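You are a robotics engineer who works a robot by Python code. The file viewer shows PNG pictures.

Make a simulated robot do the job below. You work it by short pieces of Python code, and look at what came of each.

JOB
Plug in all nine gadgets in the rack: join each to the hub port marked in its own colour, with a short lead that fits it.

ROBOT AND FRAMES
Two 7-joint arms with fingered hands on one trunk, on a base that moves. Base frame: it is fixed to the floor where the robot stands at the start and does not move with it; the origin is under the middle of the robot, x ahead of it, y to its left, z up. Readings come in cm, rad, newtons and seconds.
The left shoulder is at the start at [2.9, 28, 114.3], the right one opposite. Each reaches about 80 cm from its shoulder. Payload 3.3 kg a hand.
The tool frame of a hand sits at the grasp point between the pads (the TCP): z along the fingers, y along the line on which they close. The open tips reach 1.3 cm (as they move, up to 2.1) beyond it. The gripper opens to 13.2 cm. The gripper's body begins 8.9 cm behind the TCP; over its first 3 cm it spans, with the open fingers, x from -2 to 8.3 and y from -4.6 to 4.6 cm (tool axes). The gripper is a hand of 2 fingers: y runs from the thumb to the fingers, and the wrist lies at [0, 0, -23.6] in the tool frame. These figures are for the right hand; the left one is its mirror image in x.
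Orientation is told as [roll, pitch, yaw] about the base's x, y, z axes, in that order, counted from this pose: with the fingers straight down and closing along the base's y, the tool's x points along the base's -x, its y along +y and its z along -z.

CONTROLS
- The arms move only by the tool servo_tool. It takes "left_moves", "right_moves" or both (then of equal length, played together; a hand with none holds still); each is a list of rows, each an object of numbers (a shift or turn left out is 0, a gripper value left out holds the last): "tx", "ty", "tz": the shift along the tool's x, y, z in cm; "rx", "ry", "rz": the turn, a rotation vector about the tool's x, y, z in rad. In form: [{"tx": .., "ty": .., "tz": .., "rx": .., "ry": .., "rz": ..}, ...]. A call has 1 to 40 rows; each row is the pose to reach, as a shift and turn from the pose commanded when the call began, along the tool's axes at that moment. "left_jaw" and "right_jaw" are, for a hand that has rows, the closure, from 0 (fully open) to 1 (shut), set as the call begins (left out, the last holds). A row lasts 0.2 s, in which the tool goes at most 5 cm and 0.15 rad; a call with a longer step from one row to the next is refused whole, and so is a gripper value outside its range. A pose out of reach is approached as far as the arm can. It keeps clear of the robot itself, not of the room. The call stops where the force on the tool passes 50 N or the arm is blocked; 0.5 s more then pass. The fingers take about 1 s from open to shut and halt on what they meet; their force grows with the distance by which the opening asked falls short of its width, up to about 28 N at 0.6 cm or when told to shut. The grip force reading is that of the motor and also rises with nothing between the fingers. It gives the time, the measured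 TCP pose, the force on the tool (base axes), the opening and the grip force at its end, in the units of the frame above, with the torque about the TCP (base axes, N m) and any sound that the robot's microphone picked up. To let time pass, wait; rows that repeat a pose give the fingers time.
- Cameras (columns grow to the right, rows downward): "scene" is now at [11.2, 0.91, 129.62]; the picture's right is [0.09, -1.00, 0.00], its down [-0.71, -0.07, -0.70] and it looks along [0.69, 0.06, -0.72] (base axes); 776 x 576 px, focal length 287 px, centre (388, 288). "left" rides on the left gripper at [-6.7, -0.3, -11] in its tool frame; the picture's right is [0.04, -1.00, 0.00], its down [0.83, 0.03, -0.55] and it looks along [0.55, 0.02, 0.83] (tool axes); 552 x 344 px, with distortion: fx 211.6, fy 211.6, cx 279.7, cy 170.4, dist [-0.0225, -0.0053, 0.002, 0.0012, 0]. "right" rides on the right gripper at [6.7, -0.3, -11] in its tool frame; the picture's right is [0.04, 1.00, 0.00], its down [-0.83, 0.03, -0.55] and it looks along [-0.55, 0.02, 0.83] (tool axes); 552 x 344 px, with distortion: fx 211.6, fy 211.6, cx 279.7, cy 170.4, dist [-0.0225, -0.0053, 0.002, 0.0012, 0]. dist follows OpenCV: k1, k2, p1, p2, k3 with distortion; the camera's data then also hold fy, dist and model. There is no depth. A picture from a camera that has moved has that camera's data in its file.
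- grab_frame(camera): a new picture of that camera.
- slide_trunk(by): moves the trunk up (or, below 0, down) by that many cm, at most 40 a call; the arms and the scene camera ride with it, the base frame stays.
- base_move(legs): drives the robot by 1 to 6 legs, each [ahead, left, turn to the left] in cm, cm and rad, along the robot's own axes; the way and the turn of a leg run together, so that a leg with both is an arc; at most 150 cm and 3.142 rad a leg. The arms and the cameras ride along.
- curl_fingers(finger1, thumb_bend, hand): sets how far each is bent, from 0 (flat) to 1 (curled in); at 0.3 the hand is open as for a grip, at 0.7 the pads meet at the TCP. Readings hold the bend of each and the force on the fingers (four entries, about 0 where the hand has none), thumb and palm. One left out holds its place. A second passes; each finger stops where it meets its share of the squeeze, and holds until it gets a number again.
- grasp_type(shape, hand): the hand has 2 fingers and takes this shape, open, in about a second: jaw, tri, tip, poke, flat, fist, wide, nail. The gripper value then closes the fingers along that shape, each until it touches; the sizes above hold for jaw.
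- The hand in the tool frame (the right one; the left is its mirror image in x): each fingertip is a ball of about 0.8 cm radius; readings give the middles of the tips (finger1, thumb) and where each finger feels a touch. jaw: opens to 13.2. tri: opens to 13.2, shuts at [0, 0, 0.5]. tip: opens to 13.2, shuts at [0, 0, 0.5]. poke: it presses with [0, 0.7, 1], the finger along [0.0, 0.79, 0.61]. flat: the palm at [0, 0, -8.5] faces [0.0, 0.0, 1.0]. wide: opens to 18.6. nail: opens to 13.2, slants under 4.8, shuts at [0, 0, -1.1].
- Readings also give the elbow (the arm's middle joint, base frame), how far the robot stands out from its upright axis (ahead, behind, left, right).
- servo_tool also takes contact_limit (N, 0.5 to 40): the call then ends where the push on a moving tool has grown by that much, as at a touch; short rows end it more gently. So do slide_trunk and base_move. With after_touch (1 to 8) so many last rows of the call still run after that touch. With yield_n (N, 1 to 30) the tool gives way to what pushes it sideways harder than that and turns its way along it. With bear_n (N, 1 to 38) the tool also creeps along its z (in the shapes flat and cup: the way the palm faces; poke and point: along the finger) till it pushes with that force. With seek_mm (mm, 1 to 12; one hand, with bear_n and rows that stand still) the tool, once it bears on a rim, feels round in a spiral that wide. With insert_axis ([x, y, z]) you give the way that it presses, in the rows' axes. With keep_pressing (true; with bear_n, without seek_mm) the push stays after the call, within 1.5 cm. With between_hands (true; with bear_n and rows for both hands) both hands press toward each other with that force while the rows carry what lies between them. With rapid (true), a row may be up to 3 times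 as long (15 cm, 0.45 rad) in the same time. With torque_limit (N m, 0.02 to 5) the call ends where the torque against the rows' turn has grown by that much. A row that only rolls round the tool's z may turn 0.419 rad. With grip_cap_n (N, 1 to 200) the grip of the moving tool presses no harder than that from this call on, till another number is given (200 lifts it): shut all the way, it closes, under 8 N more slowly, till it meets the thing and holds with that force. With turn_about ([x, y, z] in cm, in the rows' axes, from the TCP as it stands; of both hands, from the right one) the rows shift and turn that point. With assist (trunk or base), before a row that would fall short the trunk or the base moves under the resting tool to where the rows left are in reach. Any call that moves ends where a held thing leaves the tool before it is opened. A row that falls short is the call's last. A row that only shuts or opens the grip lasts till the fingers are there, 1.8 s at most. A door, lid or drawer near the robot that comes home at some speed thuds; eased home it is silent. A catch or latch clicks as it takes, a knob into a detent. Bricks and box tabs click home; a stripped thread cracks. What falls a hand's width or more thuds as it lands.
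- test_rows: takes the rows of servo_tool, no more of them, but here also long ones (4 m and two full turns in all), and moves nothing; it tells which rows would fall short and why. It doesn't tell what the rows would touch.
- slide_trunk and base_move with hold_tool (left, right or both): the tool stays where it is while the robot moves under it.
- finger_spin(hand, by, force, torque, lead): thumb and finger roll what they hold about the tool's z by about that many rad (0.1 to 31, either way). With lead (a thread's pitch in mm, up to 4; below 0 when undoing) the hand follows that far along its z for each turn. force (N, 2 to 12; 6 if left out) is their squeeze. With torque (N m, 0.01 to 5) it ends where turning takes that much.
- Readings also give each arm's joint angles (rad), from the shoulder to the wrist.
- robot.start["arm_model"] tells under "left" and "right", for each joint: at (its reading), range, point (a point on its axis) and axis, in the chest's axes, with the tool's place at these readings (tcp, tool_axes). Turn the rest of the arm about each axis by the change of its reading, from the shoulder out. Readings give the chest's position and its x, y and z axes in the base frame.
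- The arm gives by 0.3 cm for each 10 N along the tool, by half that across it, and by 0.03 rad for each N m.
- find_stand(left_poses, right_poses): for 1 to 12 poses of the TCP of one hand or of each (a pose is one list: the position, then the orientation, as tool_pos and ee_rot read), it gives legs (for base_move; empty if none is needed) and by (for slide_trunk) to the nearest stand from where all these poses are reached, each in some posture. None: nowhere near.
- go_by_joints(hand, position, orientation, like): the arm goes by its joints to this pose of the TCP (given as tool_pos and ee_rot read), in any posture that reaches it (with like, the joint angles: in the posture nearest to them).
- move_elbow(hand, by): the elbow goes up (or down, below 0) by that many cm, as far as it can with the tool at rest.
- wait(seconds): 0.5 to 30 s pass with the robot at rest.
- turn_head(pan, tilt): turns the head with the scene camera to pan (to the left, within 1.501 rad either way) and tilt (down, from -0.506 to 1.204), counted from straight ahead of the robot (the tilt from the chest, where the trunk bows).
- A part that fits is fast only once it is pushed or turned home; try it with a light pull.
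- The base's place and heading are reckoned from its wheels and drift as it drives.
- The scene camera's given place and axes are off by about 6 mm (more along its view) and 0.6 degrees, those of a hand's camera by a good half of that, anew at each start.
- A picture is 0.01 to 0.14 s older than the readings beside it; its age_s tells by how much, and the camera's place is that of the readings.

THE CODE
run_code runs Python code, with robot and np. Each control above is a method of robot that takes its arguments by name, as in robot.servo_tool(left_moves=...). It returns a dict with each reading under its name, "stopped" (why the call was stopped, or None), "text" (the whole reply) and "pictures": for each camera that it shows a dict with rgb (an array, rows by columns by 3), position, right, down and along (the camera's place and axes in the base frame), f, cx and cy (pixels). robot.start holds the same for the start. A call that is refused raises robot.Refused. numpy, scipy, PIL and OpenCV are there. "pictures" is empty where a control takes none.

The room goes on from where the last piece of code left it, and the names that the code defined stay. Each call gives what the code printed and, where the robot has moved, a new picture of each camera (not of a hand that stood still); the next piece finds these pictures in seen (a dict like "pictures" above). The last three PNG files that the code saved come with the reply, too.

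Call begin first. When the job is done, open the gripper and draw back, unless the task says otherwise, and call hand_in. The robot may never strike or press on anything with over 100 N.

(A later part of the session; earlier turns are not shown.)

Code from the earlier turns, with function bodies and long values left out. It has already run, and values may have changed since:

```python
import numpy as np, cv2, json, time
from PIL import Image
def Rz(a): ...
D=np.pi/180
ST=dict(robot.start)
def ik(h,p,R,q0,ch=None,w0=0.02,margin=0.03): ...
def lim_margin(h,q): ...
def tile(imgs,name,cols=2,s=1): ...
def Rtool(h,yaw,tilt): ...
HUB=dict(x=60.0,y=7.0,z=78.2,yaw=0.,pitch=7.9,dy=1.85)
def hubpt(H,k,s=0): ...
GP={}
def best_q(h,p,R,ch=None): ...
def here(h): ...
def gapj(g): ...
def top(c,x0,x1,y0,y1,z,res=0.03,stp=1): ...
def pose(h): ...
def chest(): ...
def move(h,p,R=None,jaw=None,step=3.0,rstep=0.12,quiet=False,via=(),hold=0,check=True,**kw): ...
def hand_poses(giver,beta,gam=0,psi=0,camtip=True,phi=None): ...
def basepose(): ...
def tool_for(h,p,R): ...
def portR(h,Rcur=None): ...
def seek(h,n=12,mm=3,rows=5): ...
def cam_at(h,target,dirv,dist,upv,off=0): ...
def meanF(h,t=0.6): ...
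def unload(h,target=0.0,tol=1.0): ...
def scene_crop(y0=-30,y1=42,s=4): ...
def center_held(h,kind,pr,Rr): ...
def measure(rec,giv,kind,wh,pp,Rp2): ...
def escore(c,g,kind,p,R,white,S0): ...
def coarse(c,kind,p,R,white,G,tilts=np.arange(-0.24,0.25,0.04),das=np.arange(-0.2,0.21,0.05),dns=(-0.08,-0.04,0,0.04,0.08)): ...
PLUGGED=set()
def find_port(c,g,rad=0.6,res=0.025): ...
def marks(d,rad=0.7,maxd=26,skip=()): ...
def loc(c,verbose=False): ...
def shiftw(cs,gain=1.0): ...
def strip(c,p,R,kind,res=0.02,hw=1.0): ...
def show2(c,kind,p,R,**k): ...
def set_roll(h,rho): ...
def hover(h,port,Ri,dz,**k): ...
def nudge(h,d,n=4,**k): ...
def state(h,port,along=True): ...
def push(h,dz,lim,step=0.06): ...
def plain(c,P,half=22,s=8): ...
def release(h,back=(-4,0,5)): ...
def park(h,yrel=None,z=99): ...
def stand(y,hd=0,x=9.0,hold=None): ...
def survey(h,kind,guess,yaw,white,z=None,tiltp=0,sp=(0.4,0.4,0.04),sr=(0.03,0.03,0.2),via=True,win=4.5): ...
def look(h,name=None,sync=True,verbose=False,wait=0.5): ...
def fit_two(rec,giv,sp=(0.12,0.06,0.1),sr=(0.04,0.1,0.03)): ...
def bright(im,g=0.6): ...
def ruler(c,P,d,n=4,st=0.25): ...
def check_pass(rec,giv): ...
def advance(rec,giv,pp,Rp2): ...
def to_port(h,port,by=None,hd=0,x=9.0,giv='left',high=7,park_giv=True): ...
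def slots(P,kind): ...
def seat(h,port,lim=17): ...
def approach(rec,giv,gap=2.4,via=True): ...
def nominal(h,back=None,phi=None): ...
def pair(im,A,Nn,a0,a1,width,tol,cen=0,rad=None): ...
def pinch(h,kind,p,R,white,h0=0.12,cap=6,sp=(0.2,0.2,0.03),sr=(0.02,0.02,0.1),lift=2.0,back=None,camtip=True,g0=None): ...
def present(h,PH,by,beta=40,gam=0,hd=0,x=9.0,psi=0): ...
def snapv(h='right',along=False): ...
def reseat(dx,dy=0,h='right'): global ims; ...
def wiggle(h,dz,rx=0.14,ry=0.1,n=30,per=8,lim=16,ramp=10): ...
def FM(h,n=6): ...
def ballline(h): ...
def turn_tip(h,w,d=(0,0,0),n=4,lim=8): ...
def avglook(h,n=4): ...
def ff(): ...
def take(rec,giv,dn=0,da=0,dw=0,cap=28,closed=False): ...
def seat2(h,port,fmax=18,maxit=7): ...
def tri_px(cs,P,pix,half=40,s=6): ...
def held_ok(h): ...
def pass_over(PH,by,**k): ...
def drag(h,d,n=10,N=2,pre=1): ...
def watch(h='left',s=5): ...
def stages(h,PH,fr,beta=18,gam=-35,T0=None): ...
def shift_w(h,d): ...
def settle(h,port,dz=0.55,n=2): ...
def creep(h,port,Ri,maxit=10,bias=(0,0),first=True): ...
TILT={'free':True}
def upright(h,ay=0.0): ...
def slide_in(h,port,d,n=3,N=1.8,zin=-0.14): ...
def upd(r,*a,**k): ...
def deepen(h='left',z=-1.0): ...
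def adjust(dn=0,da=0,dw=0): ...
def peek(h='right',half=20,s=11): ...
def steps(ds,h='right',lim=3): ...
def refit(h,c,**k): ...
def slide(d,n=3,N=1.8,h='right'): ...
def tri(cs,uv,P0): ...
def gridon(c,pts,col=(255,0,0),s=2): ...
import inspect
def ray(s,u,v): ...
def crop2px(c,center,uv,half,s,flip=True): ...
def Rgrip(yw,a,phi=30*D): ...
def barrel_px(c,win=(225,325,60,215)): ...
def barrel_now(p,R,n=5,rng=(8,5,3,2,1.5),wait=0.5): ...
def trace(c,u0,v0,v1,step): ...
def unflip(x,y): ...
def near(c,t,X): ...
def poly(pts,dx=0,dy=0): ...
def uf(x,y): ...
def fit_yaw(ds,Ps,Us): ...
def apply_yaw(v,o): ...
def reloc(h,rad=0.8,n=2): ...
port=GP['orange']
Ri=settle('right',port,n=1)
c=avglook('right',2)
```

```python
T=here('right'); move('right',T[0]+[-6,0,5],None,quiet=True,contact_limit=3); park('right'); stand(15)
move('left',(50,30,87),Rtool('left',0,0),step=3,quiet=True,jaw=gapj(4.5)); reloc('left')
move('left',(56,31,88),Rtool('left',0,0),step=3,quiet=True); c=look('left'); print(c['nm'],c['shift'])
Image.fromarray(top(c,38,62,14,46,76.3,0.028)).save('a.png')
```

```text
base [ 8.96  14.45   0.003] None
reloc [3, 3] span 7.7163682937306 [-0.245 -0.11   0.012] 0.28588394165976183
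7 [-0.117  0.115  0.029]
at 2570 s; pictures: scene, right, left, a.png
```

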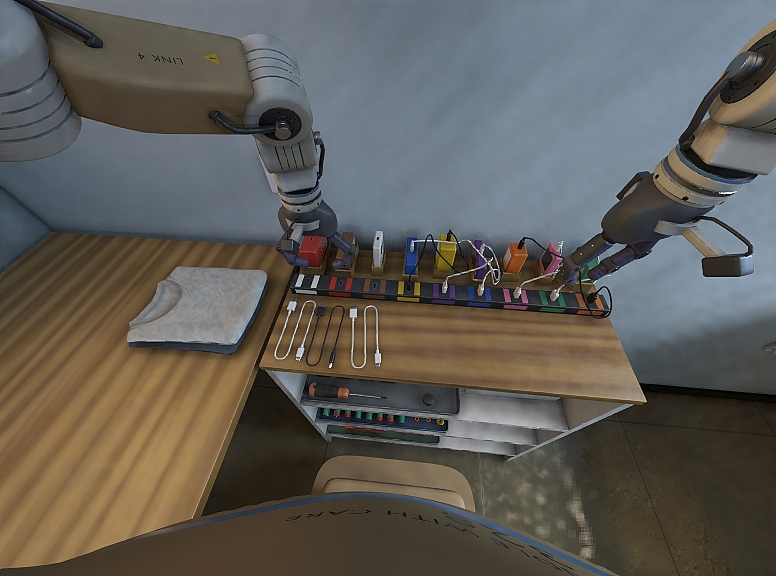

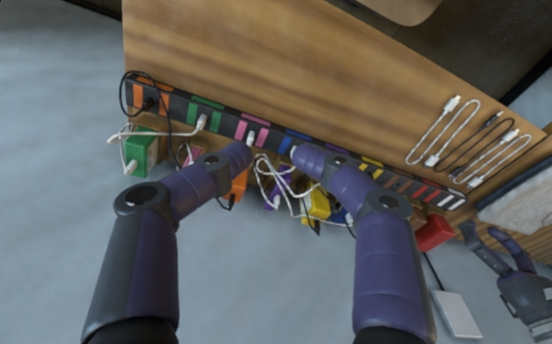

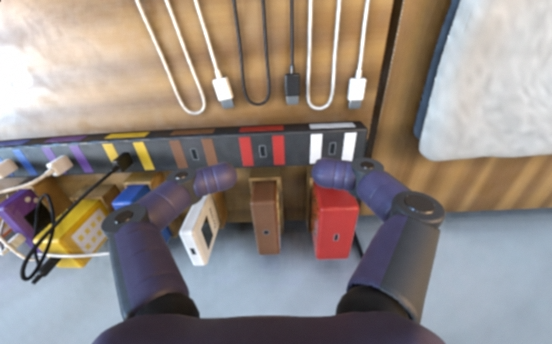

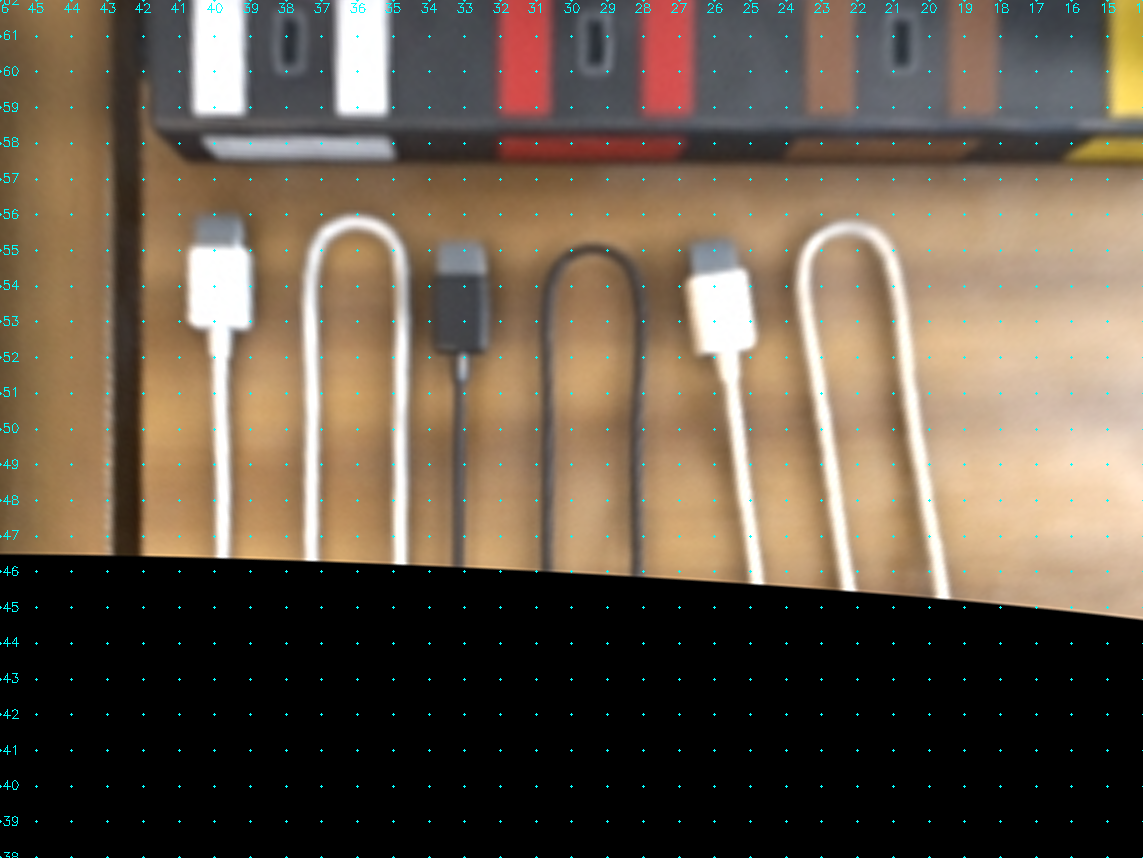

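```python
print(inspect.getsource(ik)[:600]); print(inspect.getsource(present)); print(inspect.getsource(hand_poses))
cp,cR=chest(); b=basepose(); print(cp,b)
def chest_at(x,y,hd,dz=0):
    Q=Rz(hd*D-b[2]); return np.array([x,y,0])+Q@(cp-[b[0],b[1],0])+[0,0,dz],Q@cR
Ri_=Rtool('right',0,31)
for nm_,P in [('hub brown',hubpt(HUB,2)),('hub red',hubpt(HUB,1)),('hub white',hubpt(HUB,0)),('g white',GP['white']),('g brown',GP['brown']),('g red',GP['red'])]:
    for (x,hd) in [(9,0),(9,8),(8.7,15),(7.7,20),(6.9,25),(6.3,30)]:
        q=best_q('right',P+[0,0,2.0],Ri_,chest_at(x,22,hd)); print(nm_,hd,None if q is None else (np.round(q,2),round(lim_margin('right',q).min(),2)))
```

```text
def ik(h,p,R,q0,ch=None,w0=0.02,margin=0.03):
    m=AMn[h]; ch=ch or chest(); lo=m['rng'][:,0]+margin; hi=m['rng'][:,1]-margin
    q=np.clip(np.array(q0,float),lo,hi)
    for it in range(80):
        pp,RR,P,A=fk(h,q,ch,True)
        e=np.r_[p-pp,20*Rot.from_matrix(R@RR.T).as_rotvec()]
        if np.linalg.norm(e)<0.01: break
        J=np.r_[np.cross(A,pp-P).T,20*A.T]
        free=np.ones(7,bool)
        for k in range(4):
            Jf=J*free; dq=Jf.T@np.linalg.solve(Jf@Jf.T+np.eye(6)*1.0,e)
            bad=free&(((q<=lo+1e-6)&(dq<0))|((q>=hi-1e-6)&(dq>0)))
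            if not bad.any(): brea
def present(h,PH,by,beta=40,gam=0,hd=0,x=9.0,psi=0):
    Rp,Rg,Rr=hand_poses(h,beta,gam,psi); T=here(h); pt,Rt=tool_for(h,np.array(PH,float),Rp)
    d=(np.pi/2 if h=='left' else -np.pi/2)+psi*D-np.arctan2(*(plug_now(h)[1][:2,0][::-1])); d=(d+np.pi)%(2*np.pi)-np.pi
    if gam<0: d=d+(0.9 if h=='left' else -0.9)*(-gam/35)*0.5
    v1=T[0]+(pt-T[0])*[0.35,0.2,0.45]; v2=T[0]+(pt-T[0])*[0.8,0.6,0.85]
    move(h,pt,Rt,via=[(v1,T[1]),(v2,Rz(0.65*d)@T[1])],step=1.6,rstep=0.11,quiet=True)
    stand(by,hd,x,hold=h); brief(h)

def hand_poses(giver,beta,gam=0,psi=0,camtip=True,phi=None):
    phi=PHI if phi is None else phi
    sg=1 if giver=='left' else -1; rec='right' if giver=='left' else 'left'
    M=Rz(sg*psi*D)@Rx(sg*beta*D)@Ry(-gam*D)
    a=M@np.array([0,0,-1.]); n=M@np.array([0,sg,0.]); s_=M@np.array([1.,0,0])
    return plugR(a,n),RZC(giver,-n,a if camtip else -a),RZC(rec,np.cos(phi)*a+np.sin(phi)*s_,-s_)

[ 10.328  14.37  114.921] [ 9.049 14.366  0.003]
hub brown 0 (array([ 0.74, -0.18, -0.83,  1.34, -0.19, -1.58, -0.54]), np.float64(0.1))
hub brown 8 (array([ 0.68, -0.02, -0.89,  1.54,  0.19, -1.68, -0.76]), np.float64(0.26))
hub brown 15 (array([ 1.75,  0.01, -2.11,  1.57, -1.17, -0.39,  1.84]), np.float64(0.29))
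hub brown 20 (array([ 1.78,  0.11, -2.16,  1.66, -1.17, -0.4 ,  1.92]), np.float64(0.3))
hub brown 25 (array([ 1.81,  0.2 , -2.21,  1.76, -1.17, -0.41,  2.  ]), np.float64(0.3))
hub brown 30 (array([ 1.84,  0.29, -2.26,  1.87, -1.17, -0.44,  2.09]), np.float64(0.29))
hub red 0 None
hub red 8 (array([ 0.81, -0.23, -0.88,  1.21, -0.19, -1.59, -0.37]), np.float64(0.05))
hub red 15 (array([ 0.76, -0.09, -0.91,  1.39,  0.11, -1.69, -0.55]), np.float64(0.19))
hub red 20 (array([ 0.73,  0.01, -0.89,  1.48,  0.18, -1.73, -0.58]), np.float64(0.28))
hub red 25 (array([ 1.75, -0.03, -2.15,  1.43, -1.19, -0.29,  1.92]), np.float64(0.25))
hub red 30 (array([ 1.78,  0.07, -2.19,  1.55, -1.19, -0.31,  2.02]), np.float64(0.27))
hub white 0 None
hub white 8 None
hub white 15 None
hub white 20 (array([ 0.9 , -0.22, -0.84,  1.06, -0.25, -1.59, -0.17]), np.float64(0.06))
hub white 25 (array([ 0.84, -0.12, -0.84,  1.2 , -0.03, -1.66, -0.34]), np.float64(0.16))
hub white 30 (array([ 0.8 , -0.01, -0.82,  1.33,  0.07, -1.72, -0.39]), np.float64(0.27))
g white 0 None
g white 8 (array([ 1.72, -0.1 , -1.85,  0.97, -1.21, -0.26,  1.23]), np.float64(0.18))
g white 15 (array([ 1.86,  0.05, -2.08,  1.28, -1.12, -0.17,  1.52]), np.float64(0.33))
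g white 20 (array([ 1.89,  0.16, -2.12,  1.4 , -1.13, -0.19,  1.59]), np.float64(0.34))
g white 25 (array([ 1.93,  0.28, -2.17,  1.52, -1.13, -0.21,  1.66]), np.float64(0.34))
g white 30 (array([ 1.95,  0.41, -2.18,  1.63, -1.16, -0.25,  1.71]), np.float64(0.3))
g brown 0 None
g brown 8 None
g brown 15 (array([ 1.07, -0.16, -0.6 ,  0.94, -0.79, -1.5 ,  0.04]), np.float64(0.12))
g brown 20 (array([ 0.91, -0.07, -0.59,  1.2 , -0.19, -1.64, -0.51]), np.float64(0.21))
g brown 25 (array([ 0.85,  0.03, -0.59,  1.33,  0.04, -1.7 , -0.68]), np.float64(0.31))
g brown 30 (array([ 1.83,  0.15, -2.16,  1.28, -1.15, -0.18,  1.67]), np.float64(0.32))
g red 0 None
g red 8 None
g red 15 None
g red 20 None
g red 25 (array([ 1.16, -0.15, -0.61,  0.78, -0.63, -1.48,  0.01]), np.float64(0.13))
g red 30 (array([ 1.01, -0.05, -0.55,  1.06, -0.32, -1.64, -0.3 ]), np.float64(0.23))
at 2570 s; pictures: none, as the robot has not moved
```

```python
move('left',(50,28,92),Rtool('left',0,0),step=3,quiet=True)
pp,Rp=survey('left','A',(54.4,25.9),8,True)
```

```text
drift [0. 0. 0.] 0
left pos [54.03 25.84 79.39] rot [-0.005  0.     0.138] F [-0.4, 0.1, 0.4] gap 2.07 grip 0.2 q [ 1.81 -0.02 -2.22  1.26 -0.98  0.37 -1.68] | stop: None
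fit A p [54.179 26.01  76.418] a [0.988 0.152 0.026] n [-0.026 -0.003  1.   ] d [-0.203  0.14  -0.007 -0.001 -0.026  0.013] pts [86] rms 0.27 offs
at 2584 s; pictures: scene, left, a.png
```

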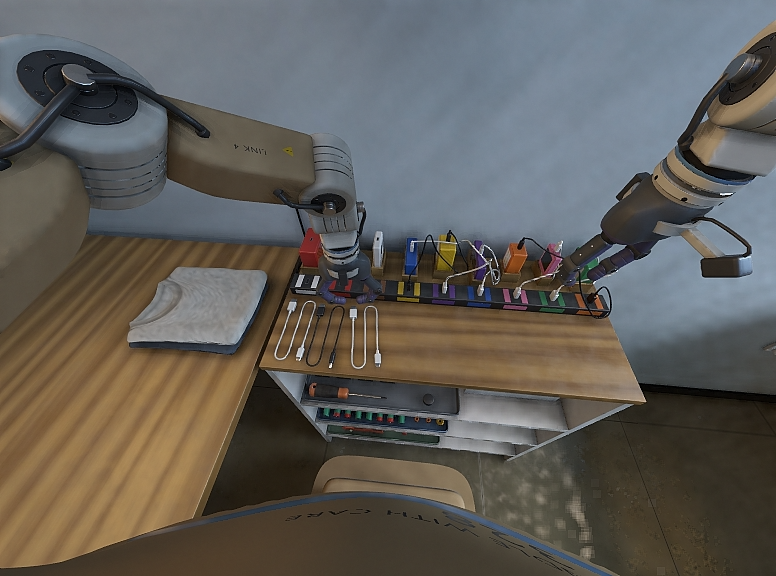

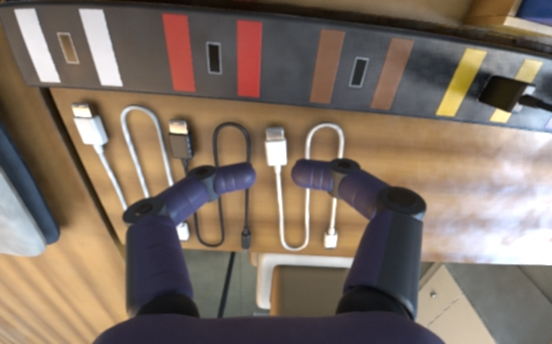

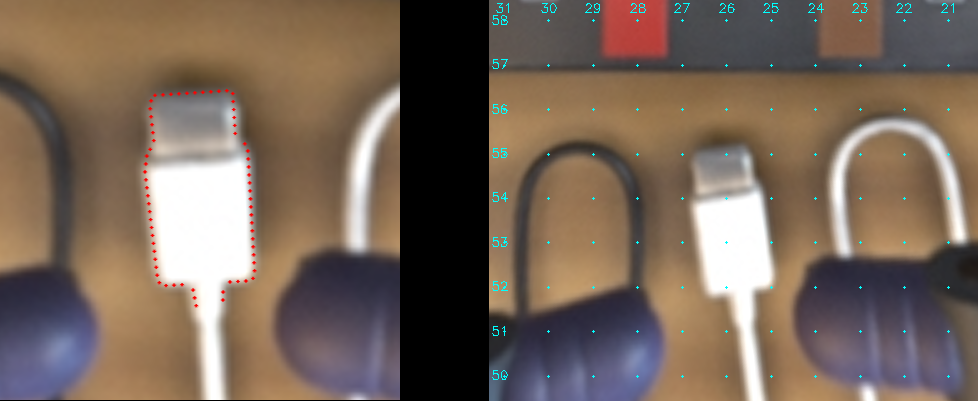

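```python
pinch('left','A',pp,Rp,True,h0=0.17,back=0.45,lift=1.5)
```

```text
before closing [-0.504 -0.024 -0.426] tcp z 75.98
held [-0.595 -0.121 -0.419] [-0.997  0.    -0.075] gap 1.04 [3.7, 0.0, 0.0, 0.0, 3.7, 0.1] [[0.0, 0.68, -0.53], [-0.03, -0.81, -0.48]]
at 2591 s; pictures: scene, left, a.png
```

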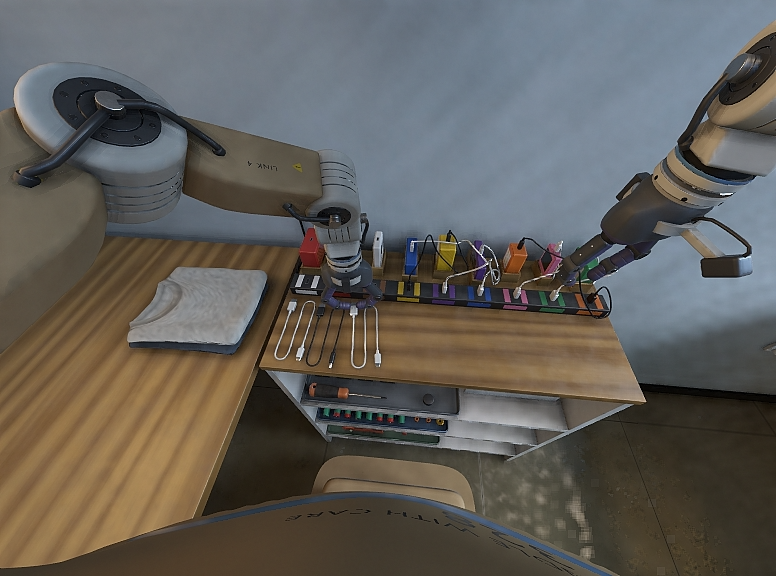

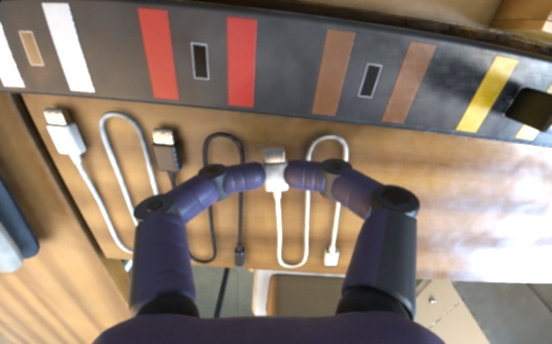

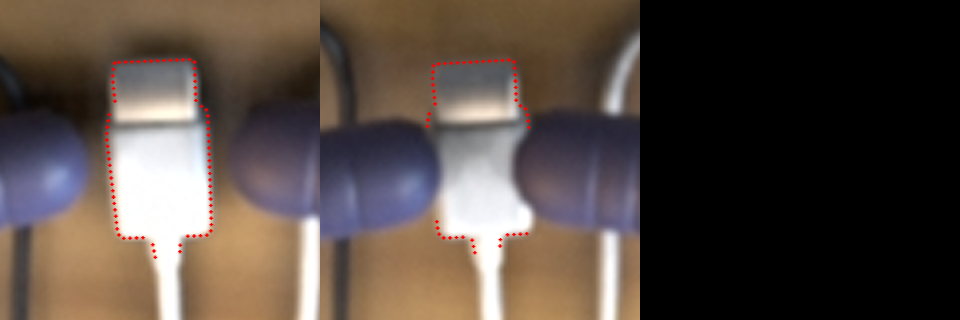

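```python
pass_over((50,24,89),21)
```

```text
base [ 8.982 20.638  0.004] None
left pos [50.05 23.09 89.17] rot [-0.027  0.951  1.57 ] F [0.2, -0.7, 0.5] gap 0.94 grip 6.6 q [ 1.39  0.64 -1.55  1.75 -0.63  0.22 -0.44] | stop: None
ball mid in plug frame [-1.644  0.152  0.129]
at 2605 s; pictures: scene, right, left, a.png
```

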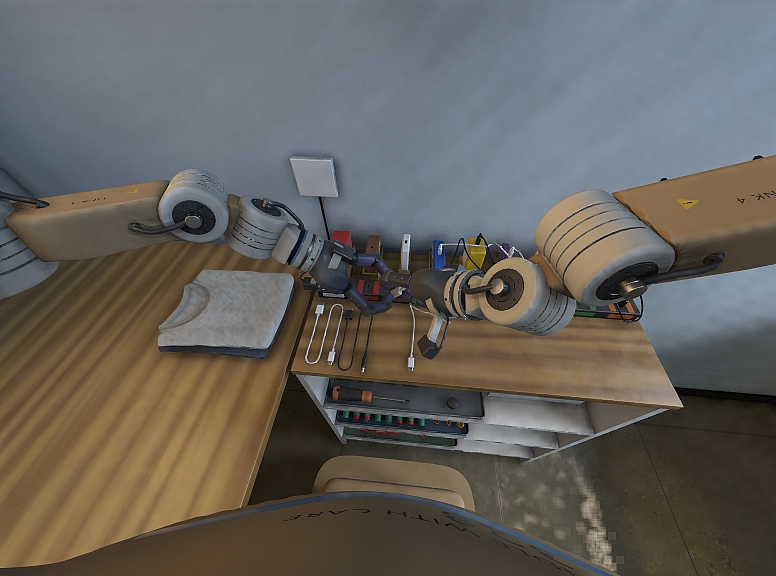

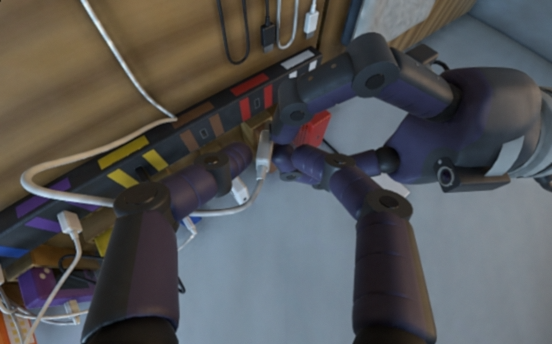

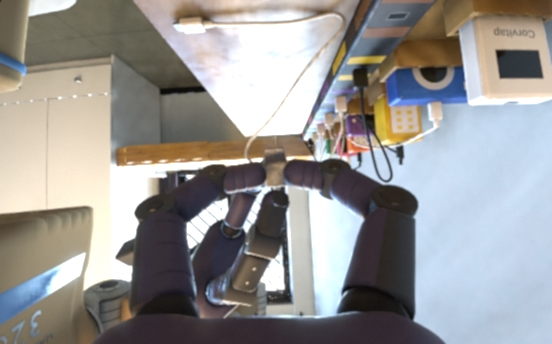

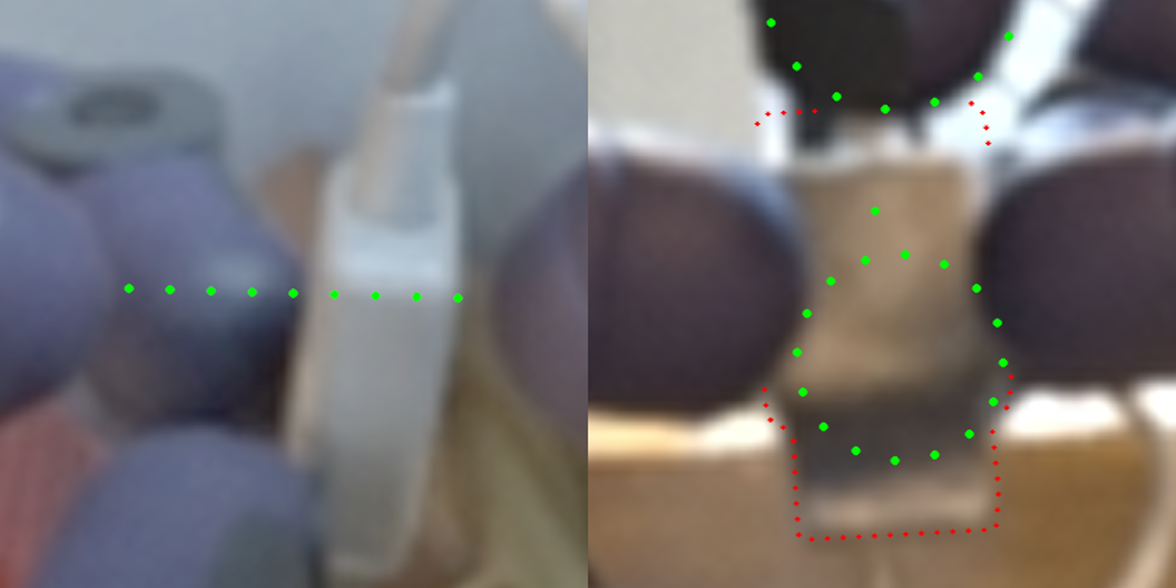

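```python
take('right','left',dn=-0.5,da=0.12,dw=0); ff()
```

```text
closed [9.3, 0.1, 0.0, 0.1, 6.7, 0.0] [[0.03, 0.36, 0.54], [0.03, -0.47, 0.41]]
firm 0.4 [25.2, 0.0, 0.0, 0.0, 25.1, 0.0] [[0.03, 0.26, 0.52], [-0.03, -0.48, 0.44]]
lean change -0.042 shift seen [ 0.131 -0.023 -0.016]
refit front 68 w0.89 relief 21 w0.56 a [ 0.043  0.647 -0.761] ball [-1.495 -0.     0.093]
right 0.4 [25.1, 0.0, 0.0, 0.0, 25.3, 0.0] [[0.1, 0.3, 0.49], [-0.03, -0.48, 0.4]] [[0.0, 0.69, 0.55], [0.03, -1.01, 0.39]]
left 3.0 [0.0, 0.1, 0.1, 0.1, 0.0, 0.0] None [[-0.03, 2.43, -1.0], [-0.01, -2.43, -1.21]]
at 2615 s; pictures: scene, right, left, a.png
```

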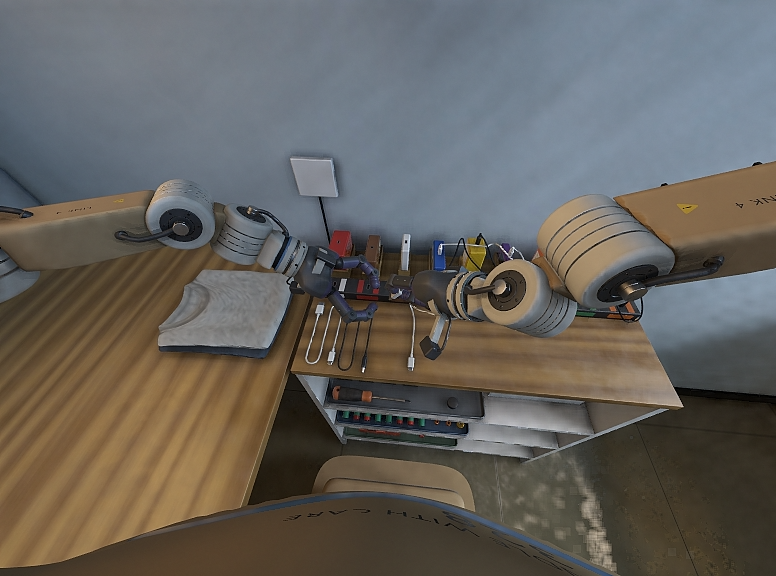

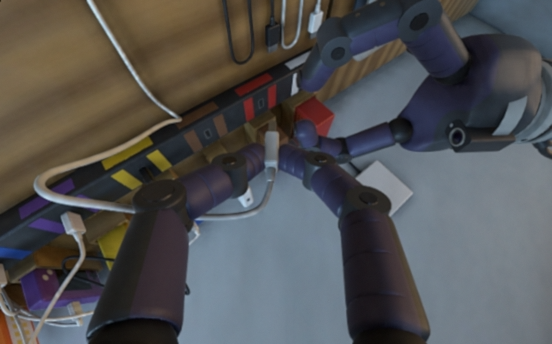

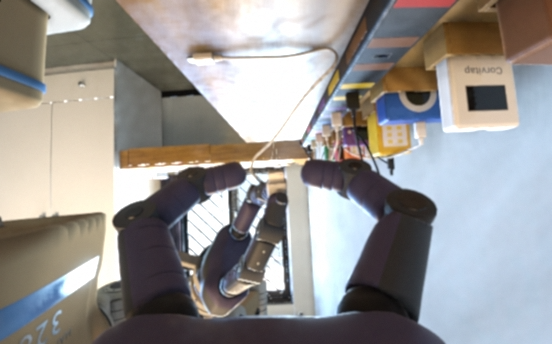

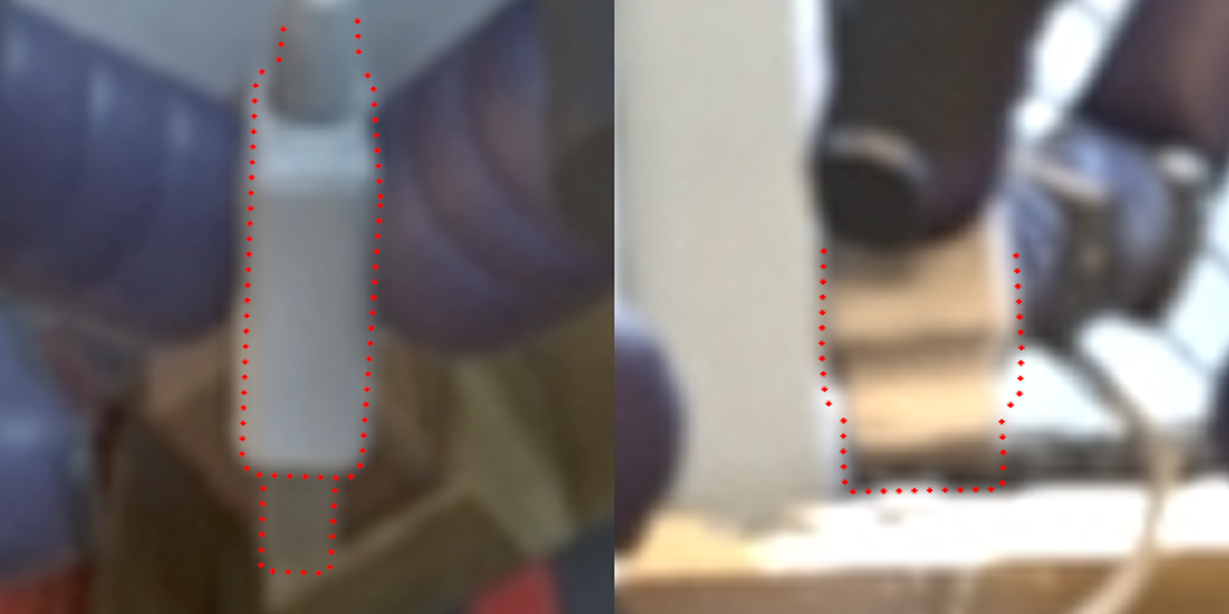

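```python
port=hubpt(HUB,1)
T=here('left'); move('left',T[0]+[-3,7,5],None,step=2.5,quiet=True,contact_limit=3); park('left')
Ri=portR('right'); move('right',*tool_for('right',np.array([50.5,21,88]),Ri),step=1.5,rstep=0.1,quiet=True)
stand(22,18,8.0,hold='right'); print(ST['stopped'],ST['left_elbow'],pose('left')[0])
reloc('right'); c=look('right'); print(c['nm'],c['shift'])
```

```text
base [ 8.24  22.008  0.32 ] None
None [21.69, 70.12, 129.73] [37.412 57.125 98.831]
reloc [7, 7] span 26.75932247061191 [ 0.13   0.078 -0.001] 0.3186589988584956
0 [0. 0. 0.]
at 2630 s; pictures: scene, right, left
```

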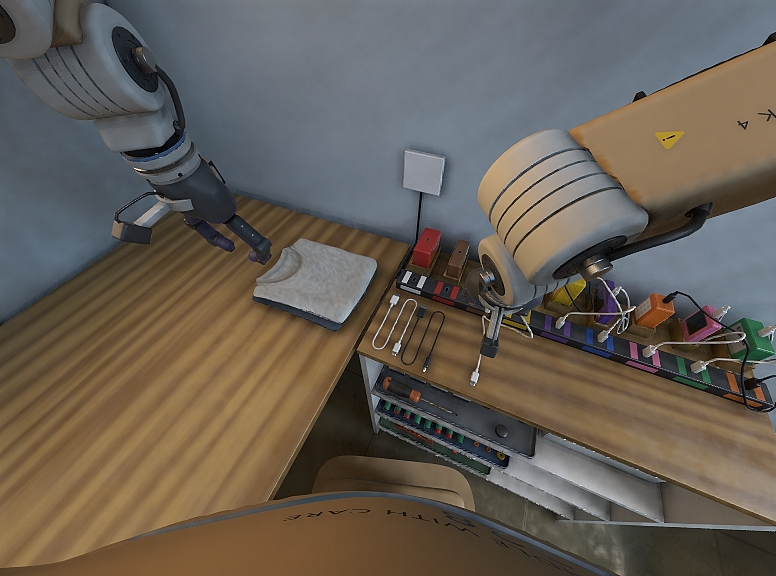

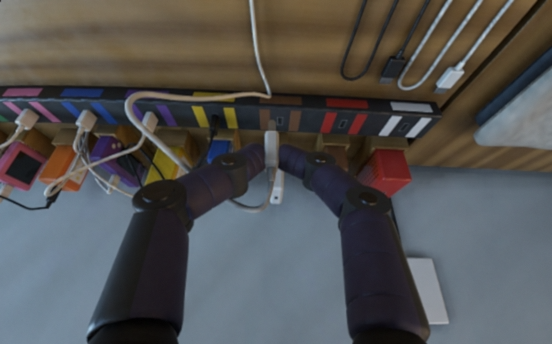

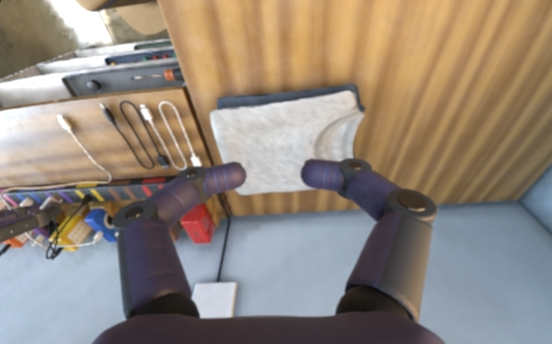

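```python
Ri=to_port('right',port,park_giv=False)
Ri=settle('right',port,n=1)
```

```text
refit front 103 w0.89 relief 45 w0.56 a [ 0.002 -0.028 -1.   ] ball [-1.532 -0.     0.073]
tip-port [0.072 0.165 1.158] nm 4
refit front 104 w0.91 relief 47 w0.56 a [-0.004 -0.007 -1.   ] ball [-1.564 -0.     0.072]
tip-port [ 0.027 -0.169  0.48 ] nm 4
at 2638 s; pictures: scene, right, a.png
```

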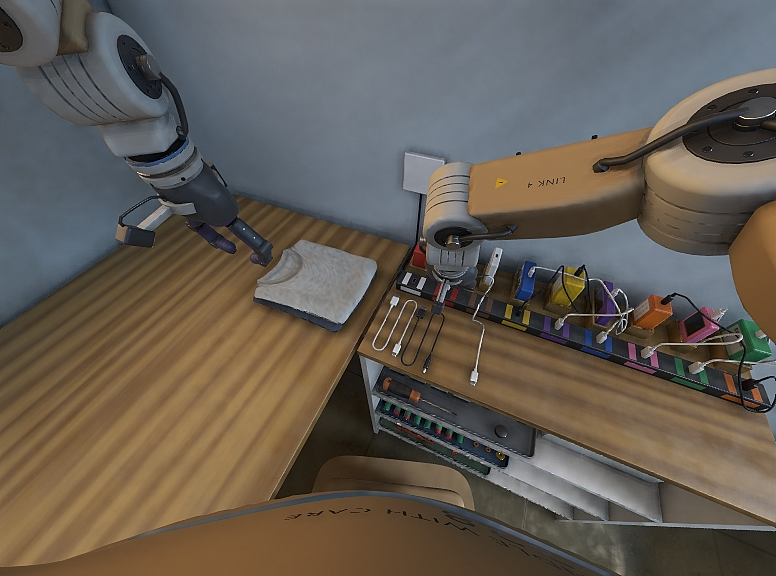

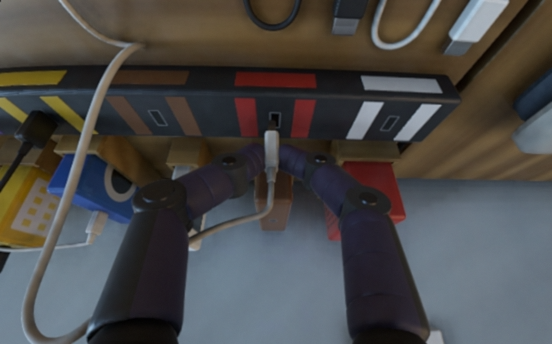

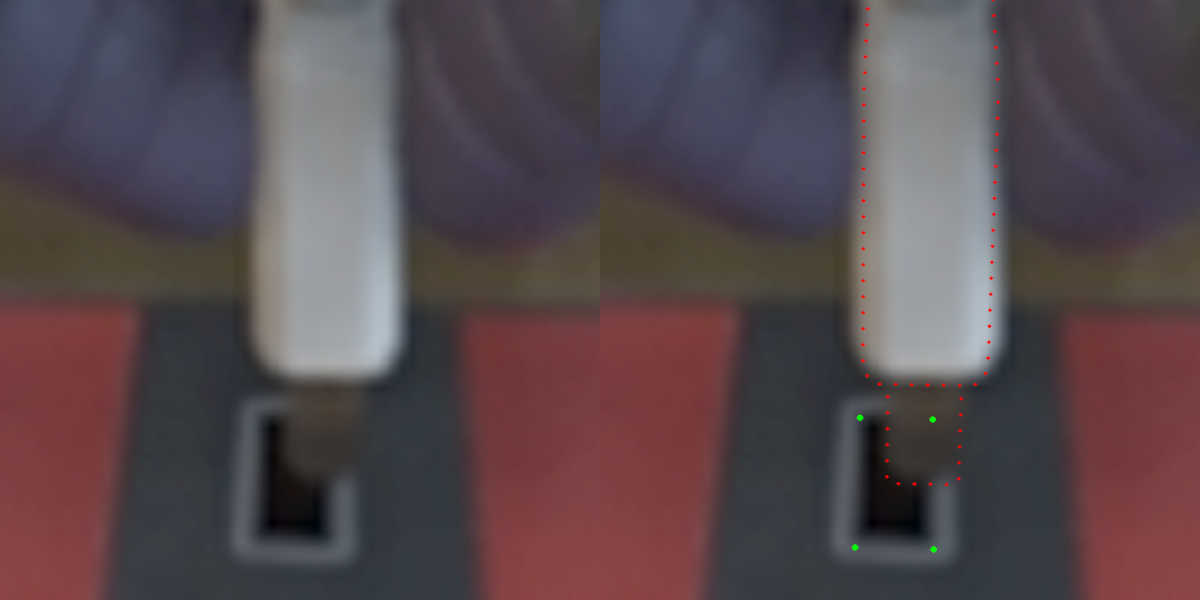

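```python
TILT['free']=False
creep('right',port,Ri,bias=(0.08,0))
```

```text
tip-port [ 0.025 -0.163  0.481] tilt -0.007 F [-0.03, 0.04, -0.24] nm 4
tip-port [ 0.001 -0.107  0.246] tilt -0.007 F [-0.46, 0.21, 0.0] nm 4
tip-port [ 0.014 -0.001  0.371] tilt -0.008 F [0.25, -0.43, 0.45] nm 4
tip-port [ 0.112 -0.     0.172] tilt -0.008 F [-0.04, -0.18, 0.06] nm 4
tip-port [ 0.06  -0.139  0.038] tilt -0.007 F [0.21, 0.28, -0.08] nm 4
tip-port [ 0.016 -0.073 -0.036] tilt -0.008 F [-0.29, 0.0, -0.3] nm 5
tip-port [ 0.037  0.026 -0.179] tilt -0.008 F [0.17, -0.41, 1.38] nm 4
at 2648 s; pictures: scene, right, a.png
```

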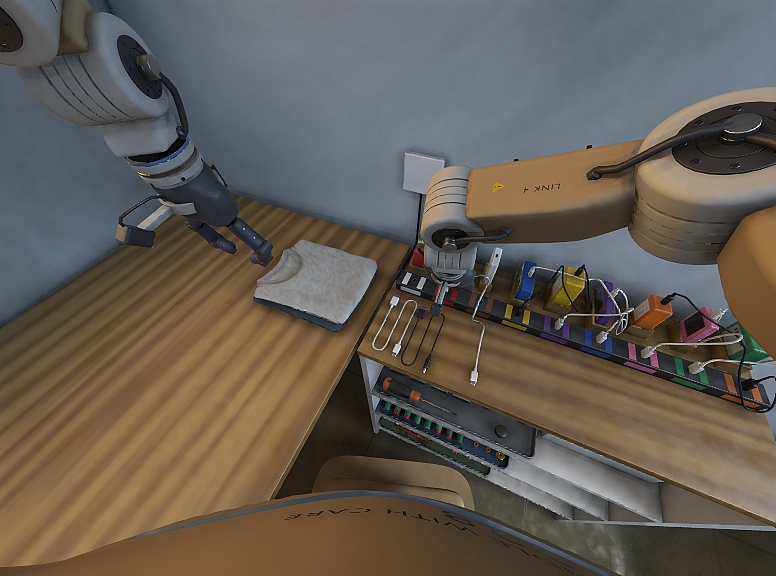

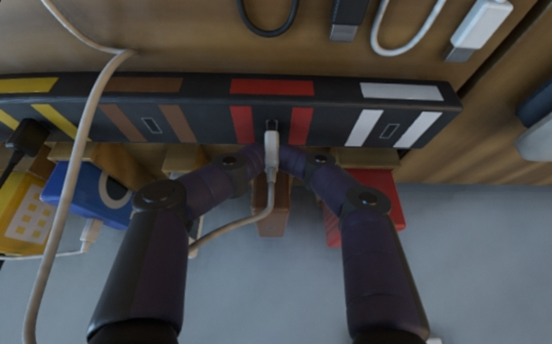

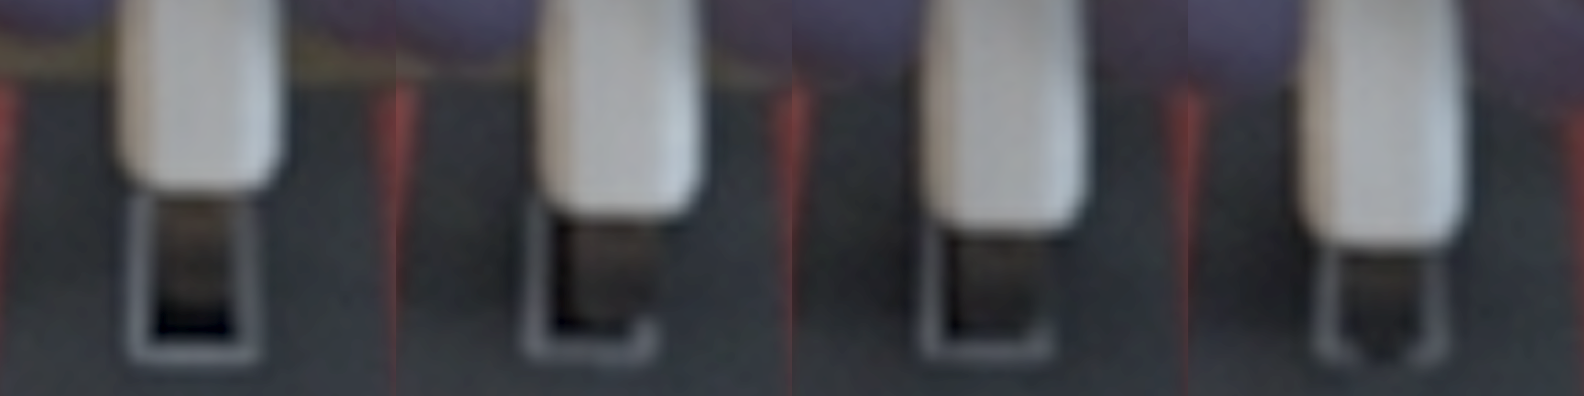

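```python
slide((0.06,0),n=3)
```

```text
F [-0.08, 1.07, 1.62] z 81.26 nm 4
F [-0.56, 1.46, 1.55] z 81.25 nm 4
F [0.29, 1.84, 2.83] z 81.10 nm 4
at 2655 s; pictures: scene, a.png
```

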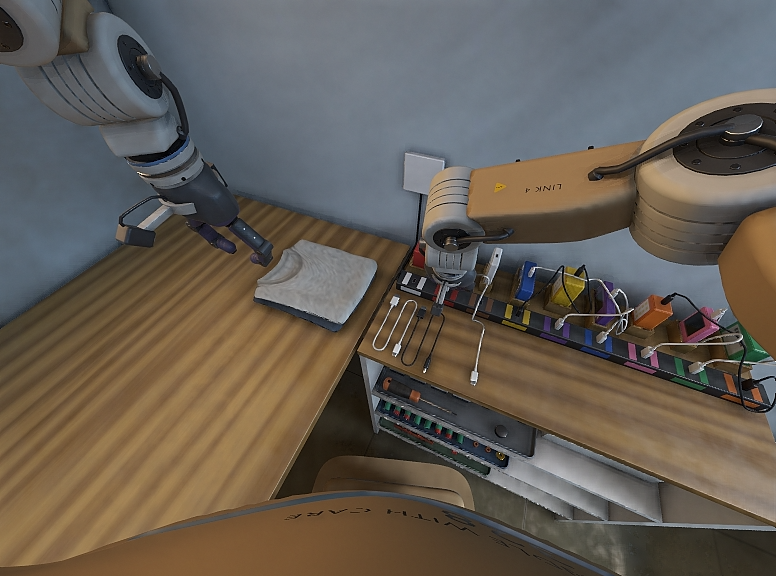

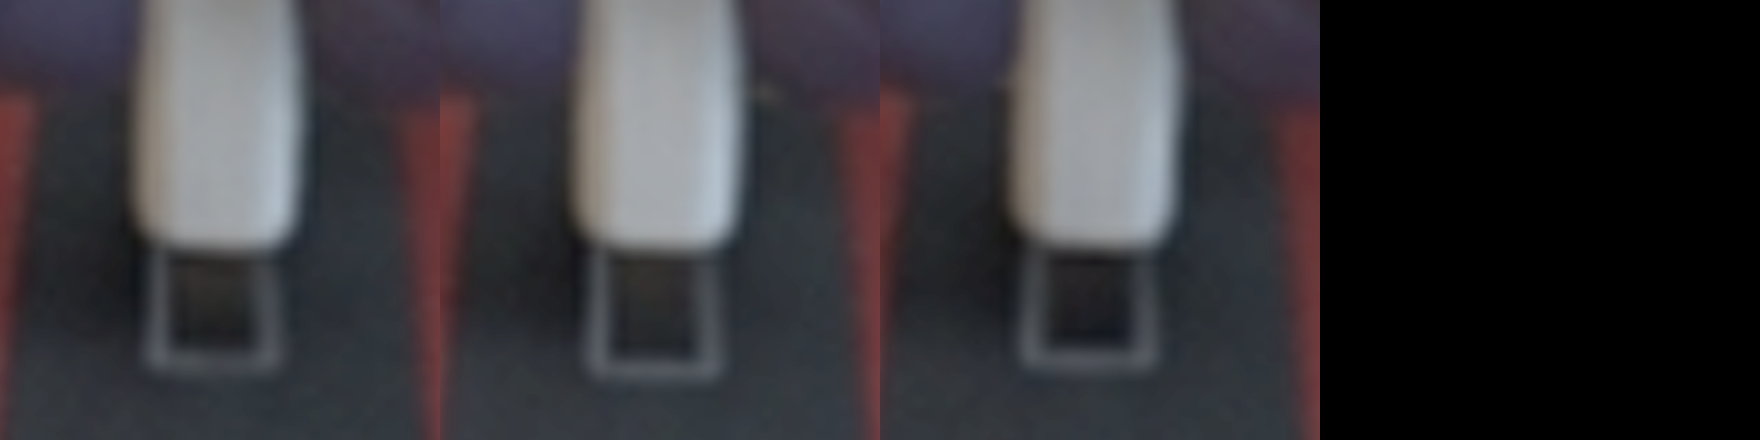

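```python
seat2('right',port)
```

```text
step 0 F [-0.11  2.14  2.46] M [ 0.04 -0.02  0.  ] sunk 0.00 
  step 1 F [-1.043  0.87   4.833] M [0.02  0.013 0.003] sunk -0.02 
  step 2 F [ 0.047 -1.133 11.557] M [-0.057 -0.01   0.01 ] sunk 0.32 
   >> heard: snap
  step 3 F [-0.41 -1.21 11.05] M [-0.02 -0.04  0.  ] sunk 0.64 SNAP
  step 4 F [-2.05  2.24 13.56] M [ 0.04 -0.01  0.  ] sunk 0.72 SNAP
SNAP
at 2666 s; pictures: scene, right, a.png
```

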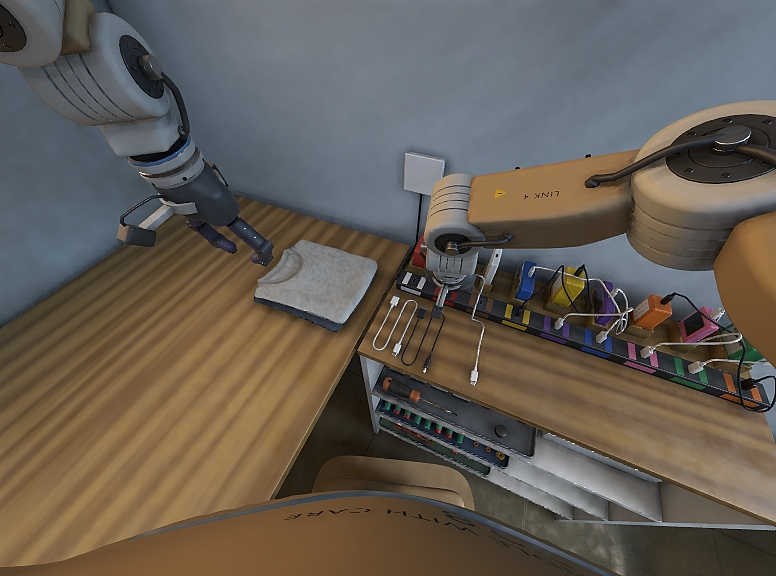

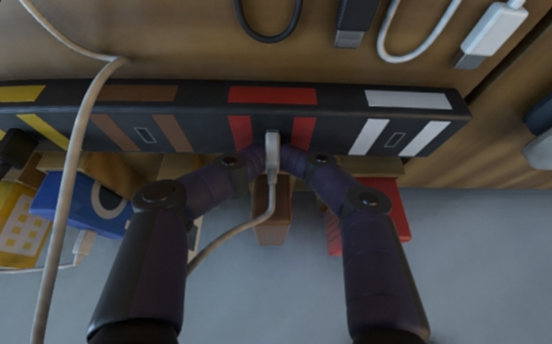

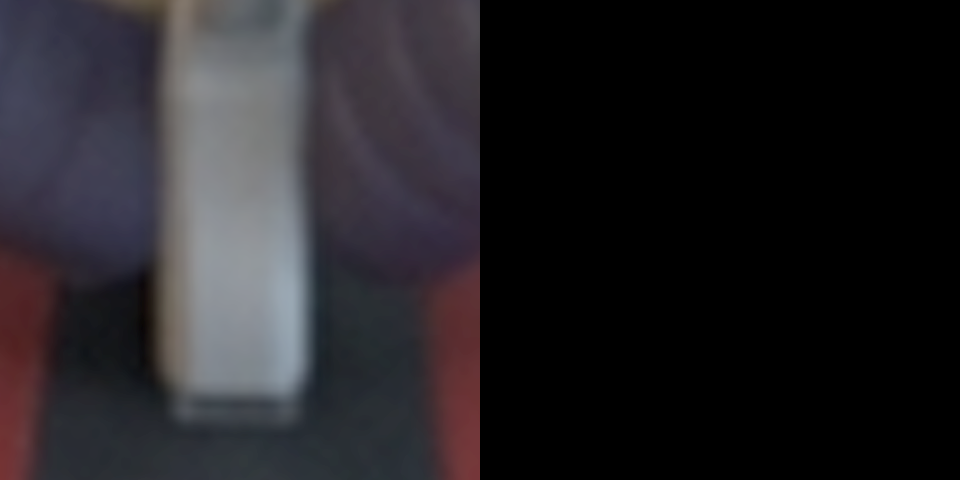

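```python
def home(port,h='right',target=17.5,n=3):
    ims=[]
    for i in range(n):
        F=meanF(h); print('F',F,'z %.2f'%pose(h)[0][2])
        nudge(h,np.array([F[0]*0.015,F[1]*0.015,-np.clip((target-F[2])*0.035,0.0,0.2)]),contact_limit=8)
        c=look(h); ims.append(bright(plain(c,port+[0,0,0.6],20,10),0.7))
    print('F',meanF(h),'z %.2f'%pose(h)[0][2]); tile(ims,'a.png',3)
home(port)
```

```text
F [-2.115  2.015 13.548] z 80.38
F [-3.308 -0.341 16.05 ] z 80.34
F [-2.119 -1.376 18.181] z 80.25
F [-0.72   0.199 16.43 ] z 80.25
at 2673 s; pictures: scene, a.png
```

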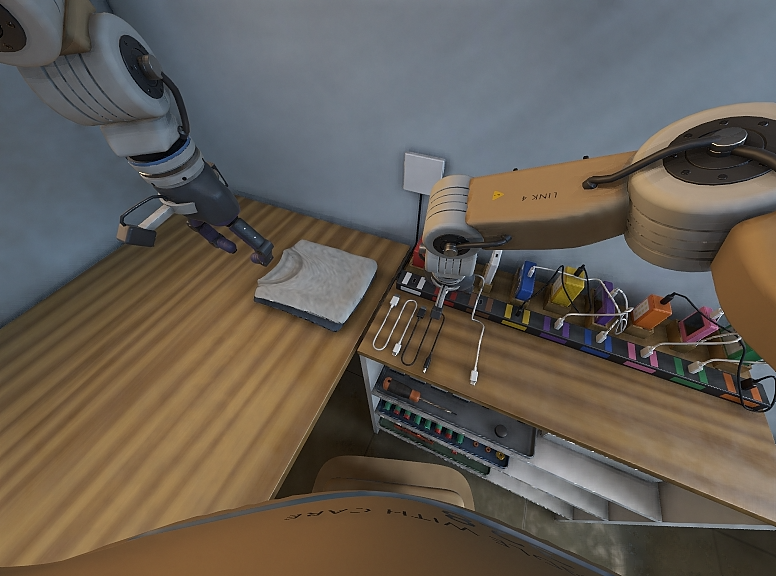

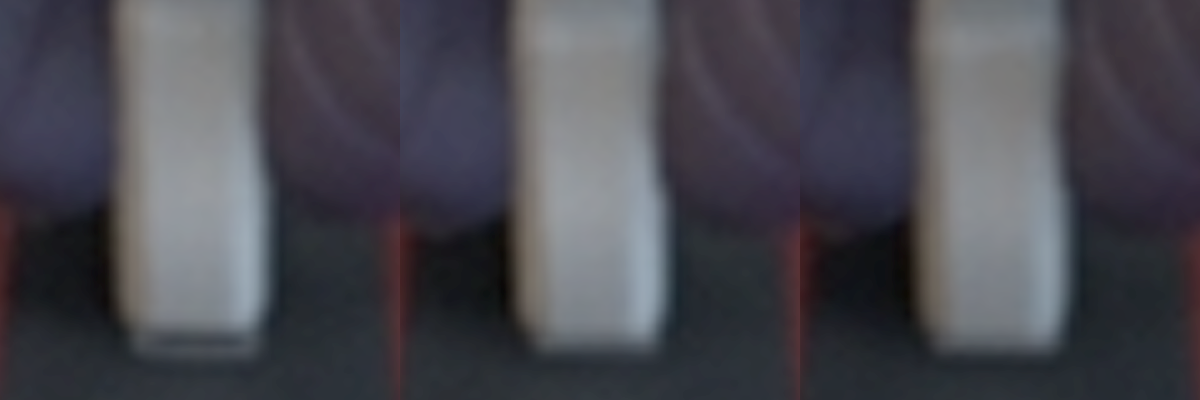

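```python
release('right',back=(-2.5,0,9)); TILT['free']=True; TILT['skip']=False
c=look('right'); Image.fromarray(bright(top(c,38,64,10,42,76.3,0.04),0.7)).save('a.png')
```

```text
right pos [54.89 29.69 91.3 ] rot [ 0.019 -0.481 -0.003] F [0.4, 0.1, 0.1] gap 2.11 grip 0.1 q [ 2.02 -0.13 -1.98  1.58 -1.29 -0.04  2.  ] | stop: None
at 2684 s; pictures: scene, right, a.png
```

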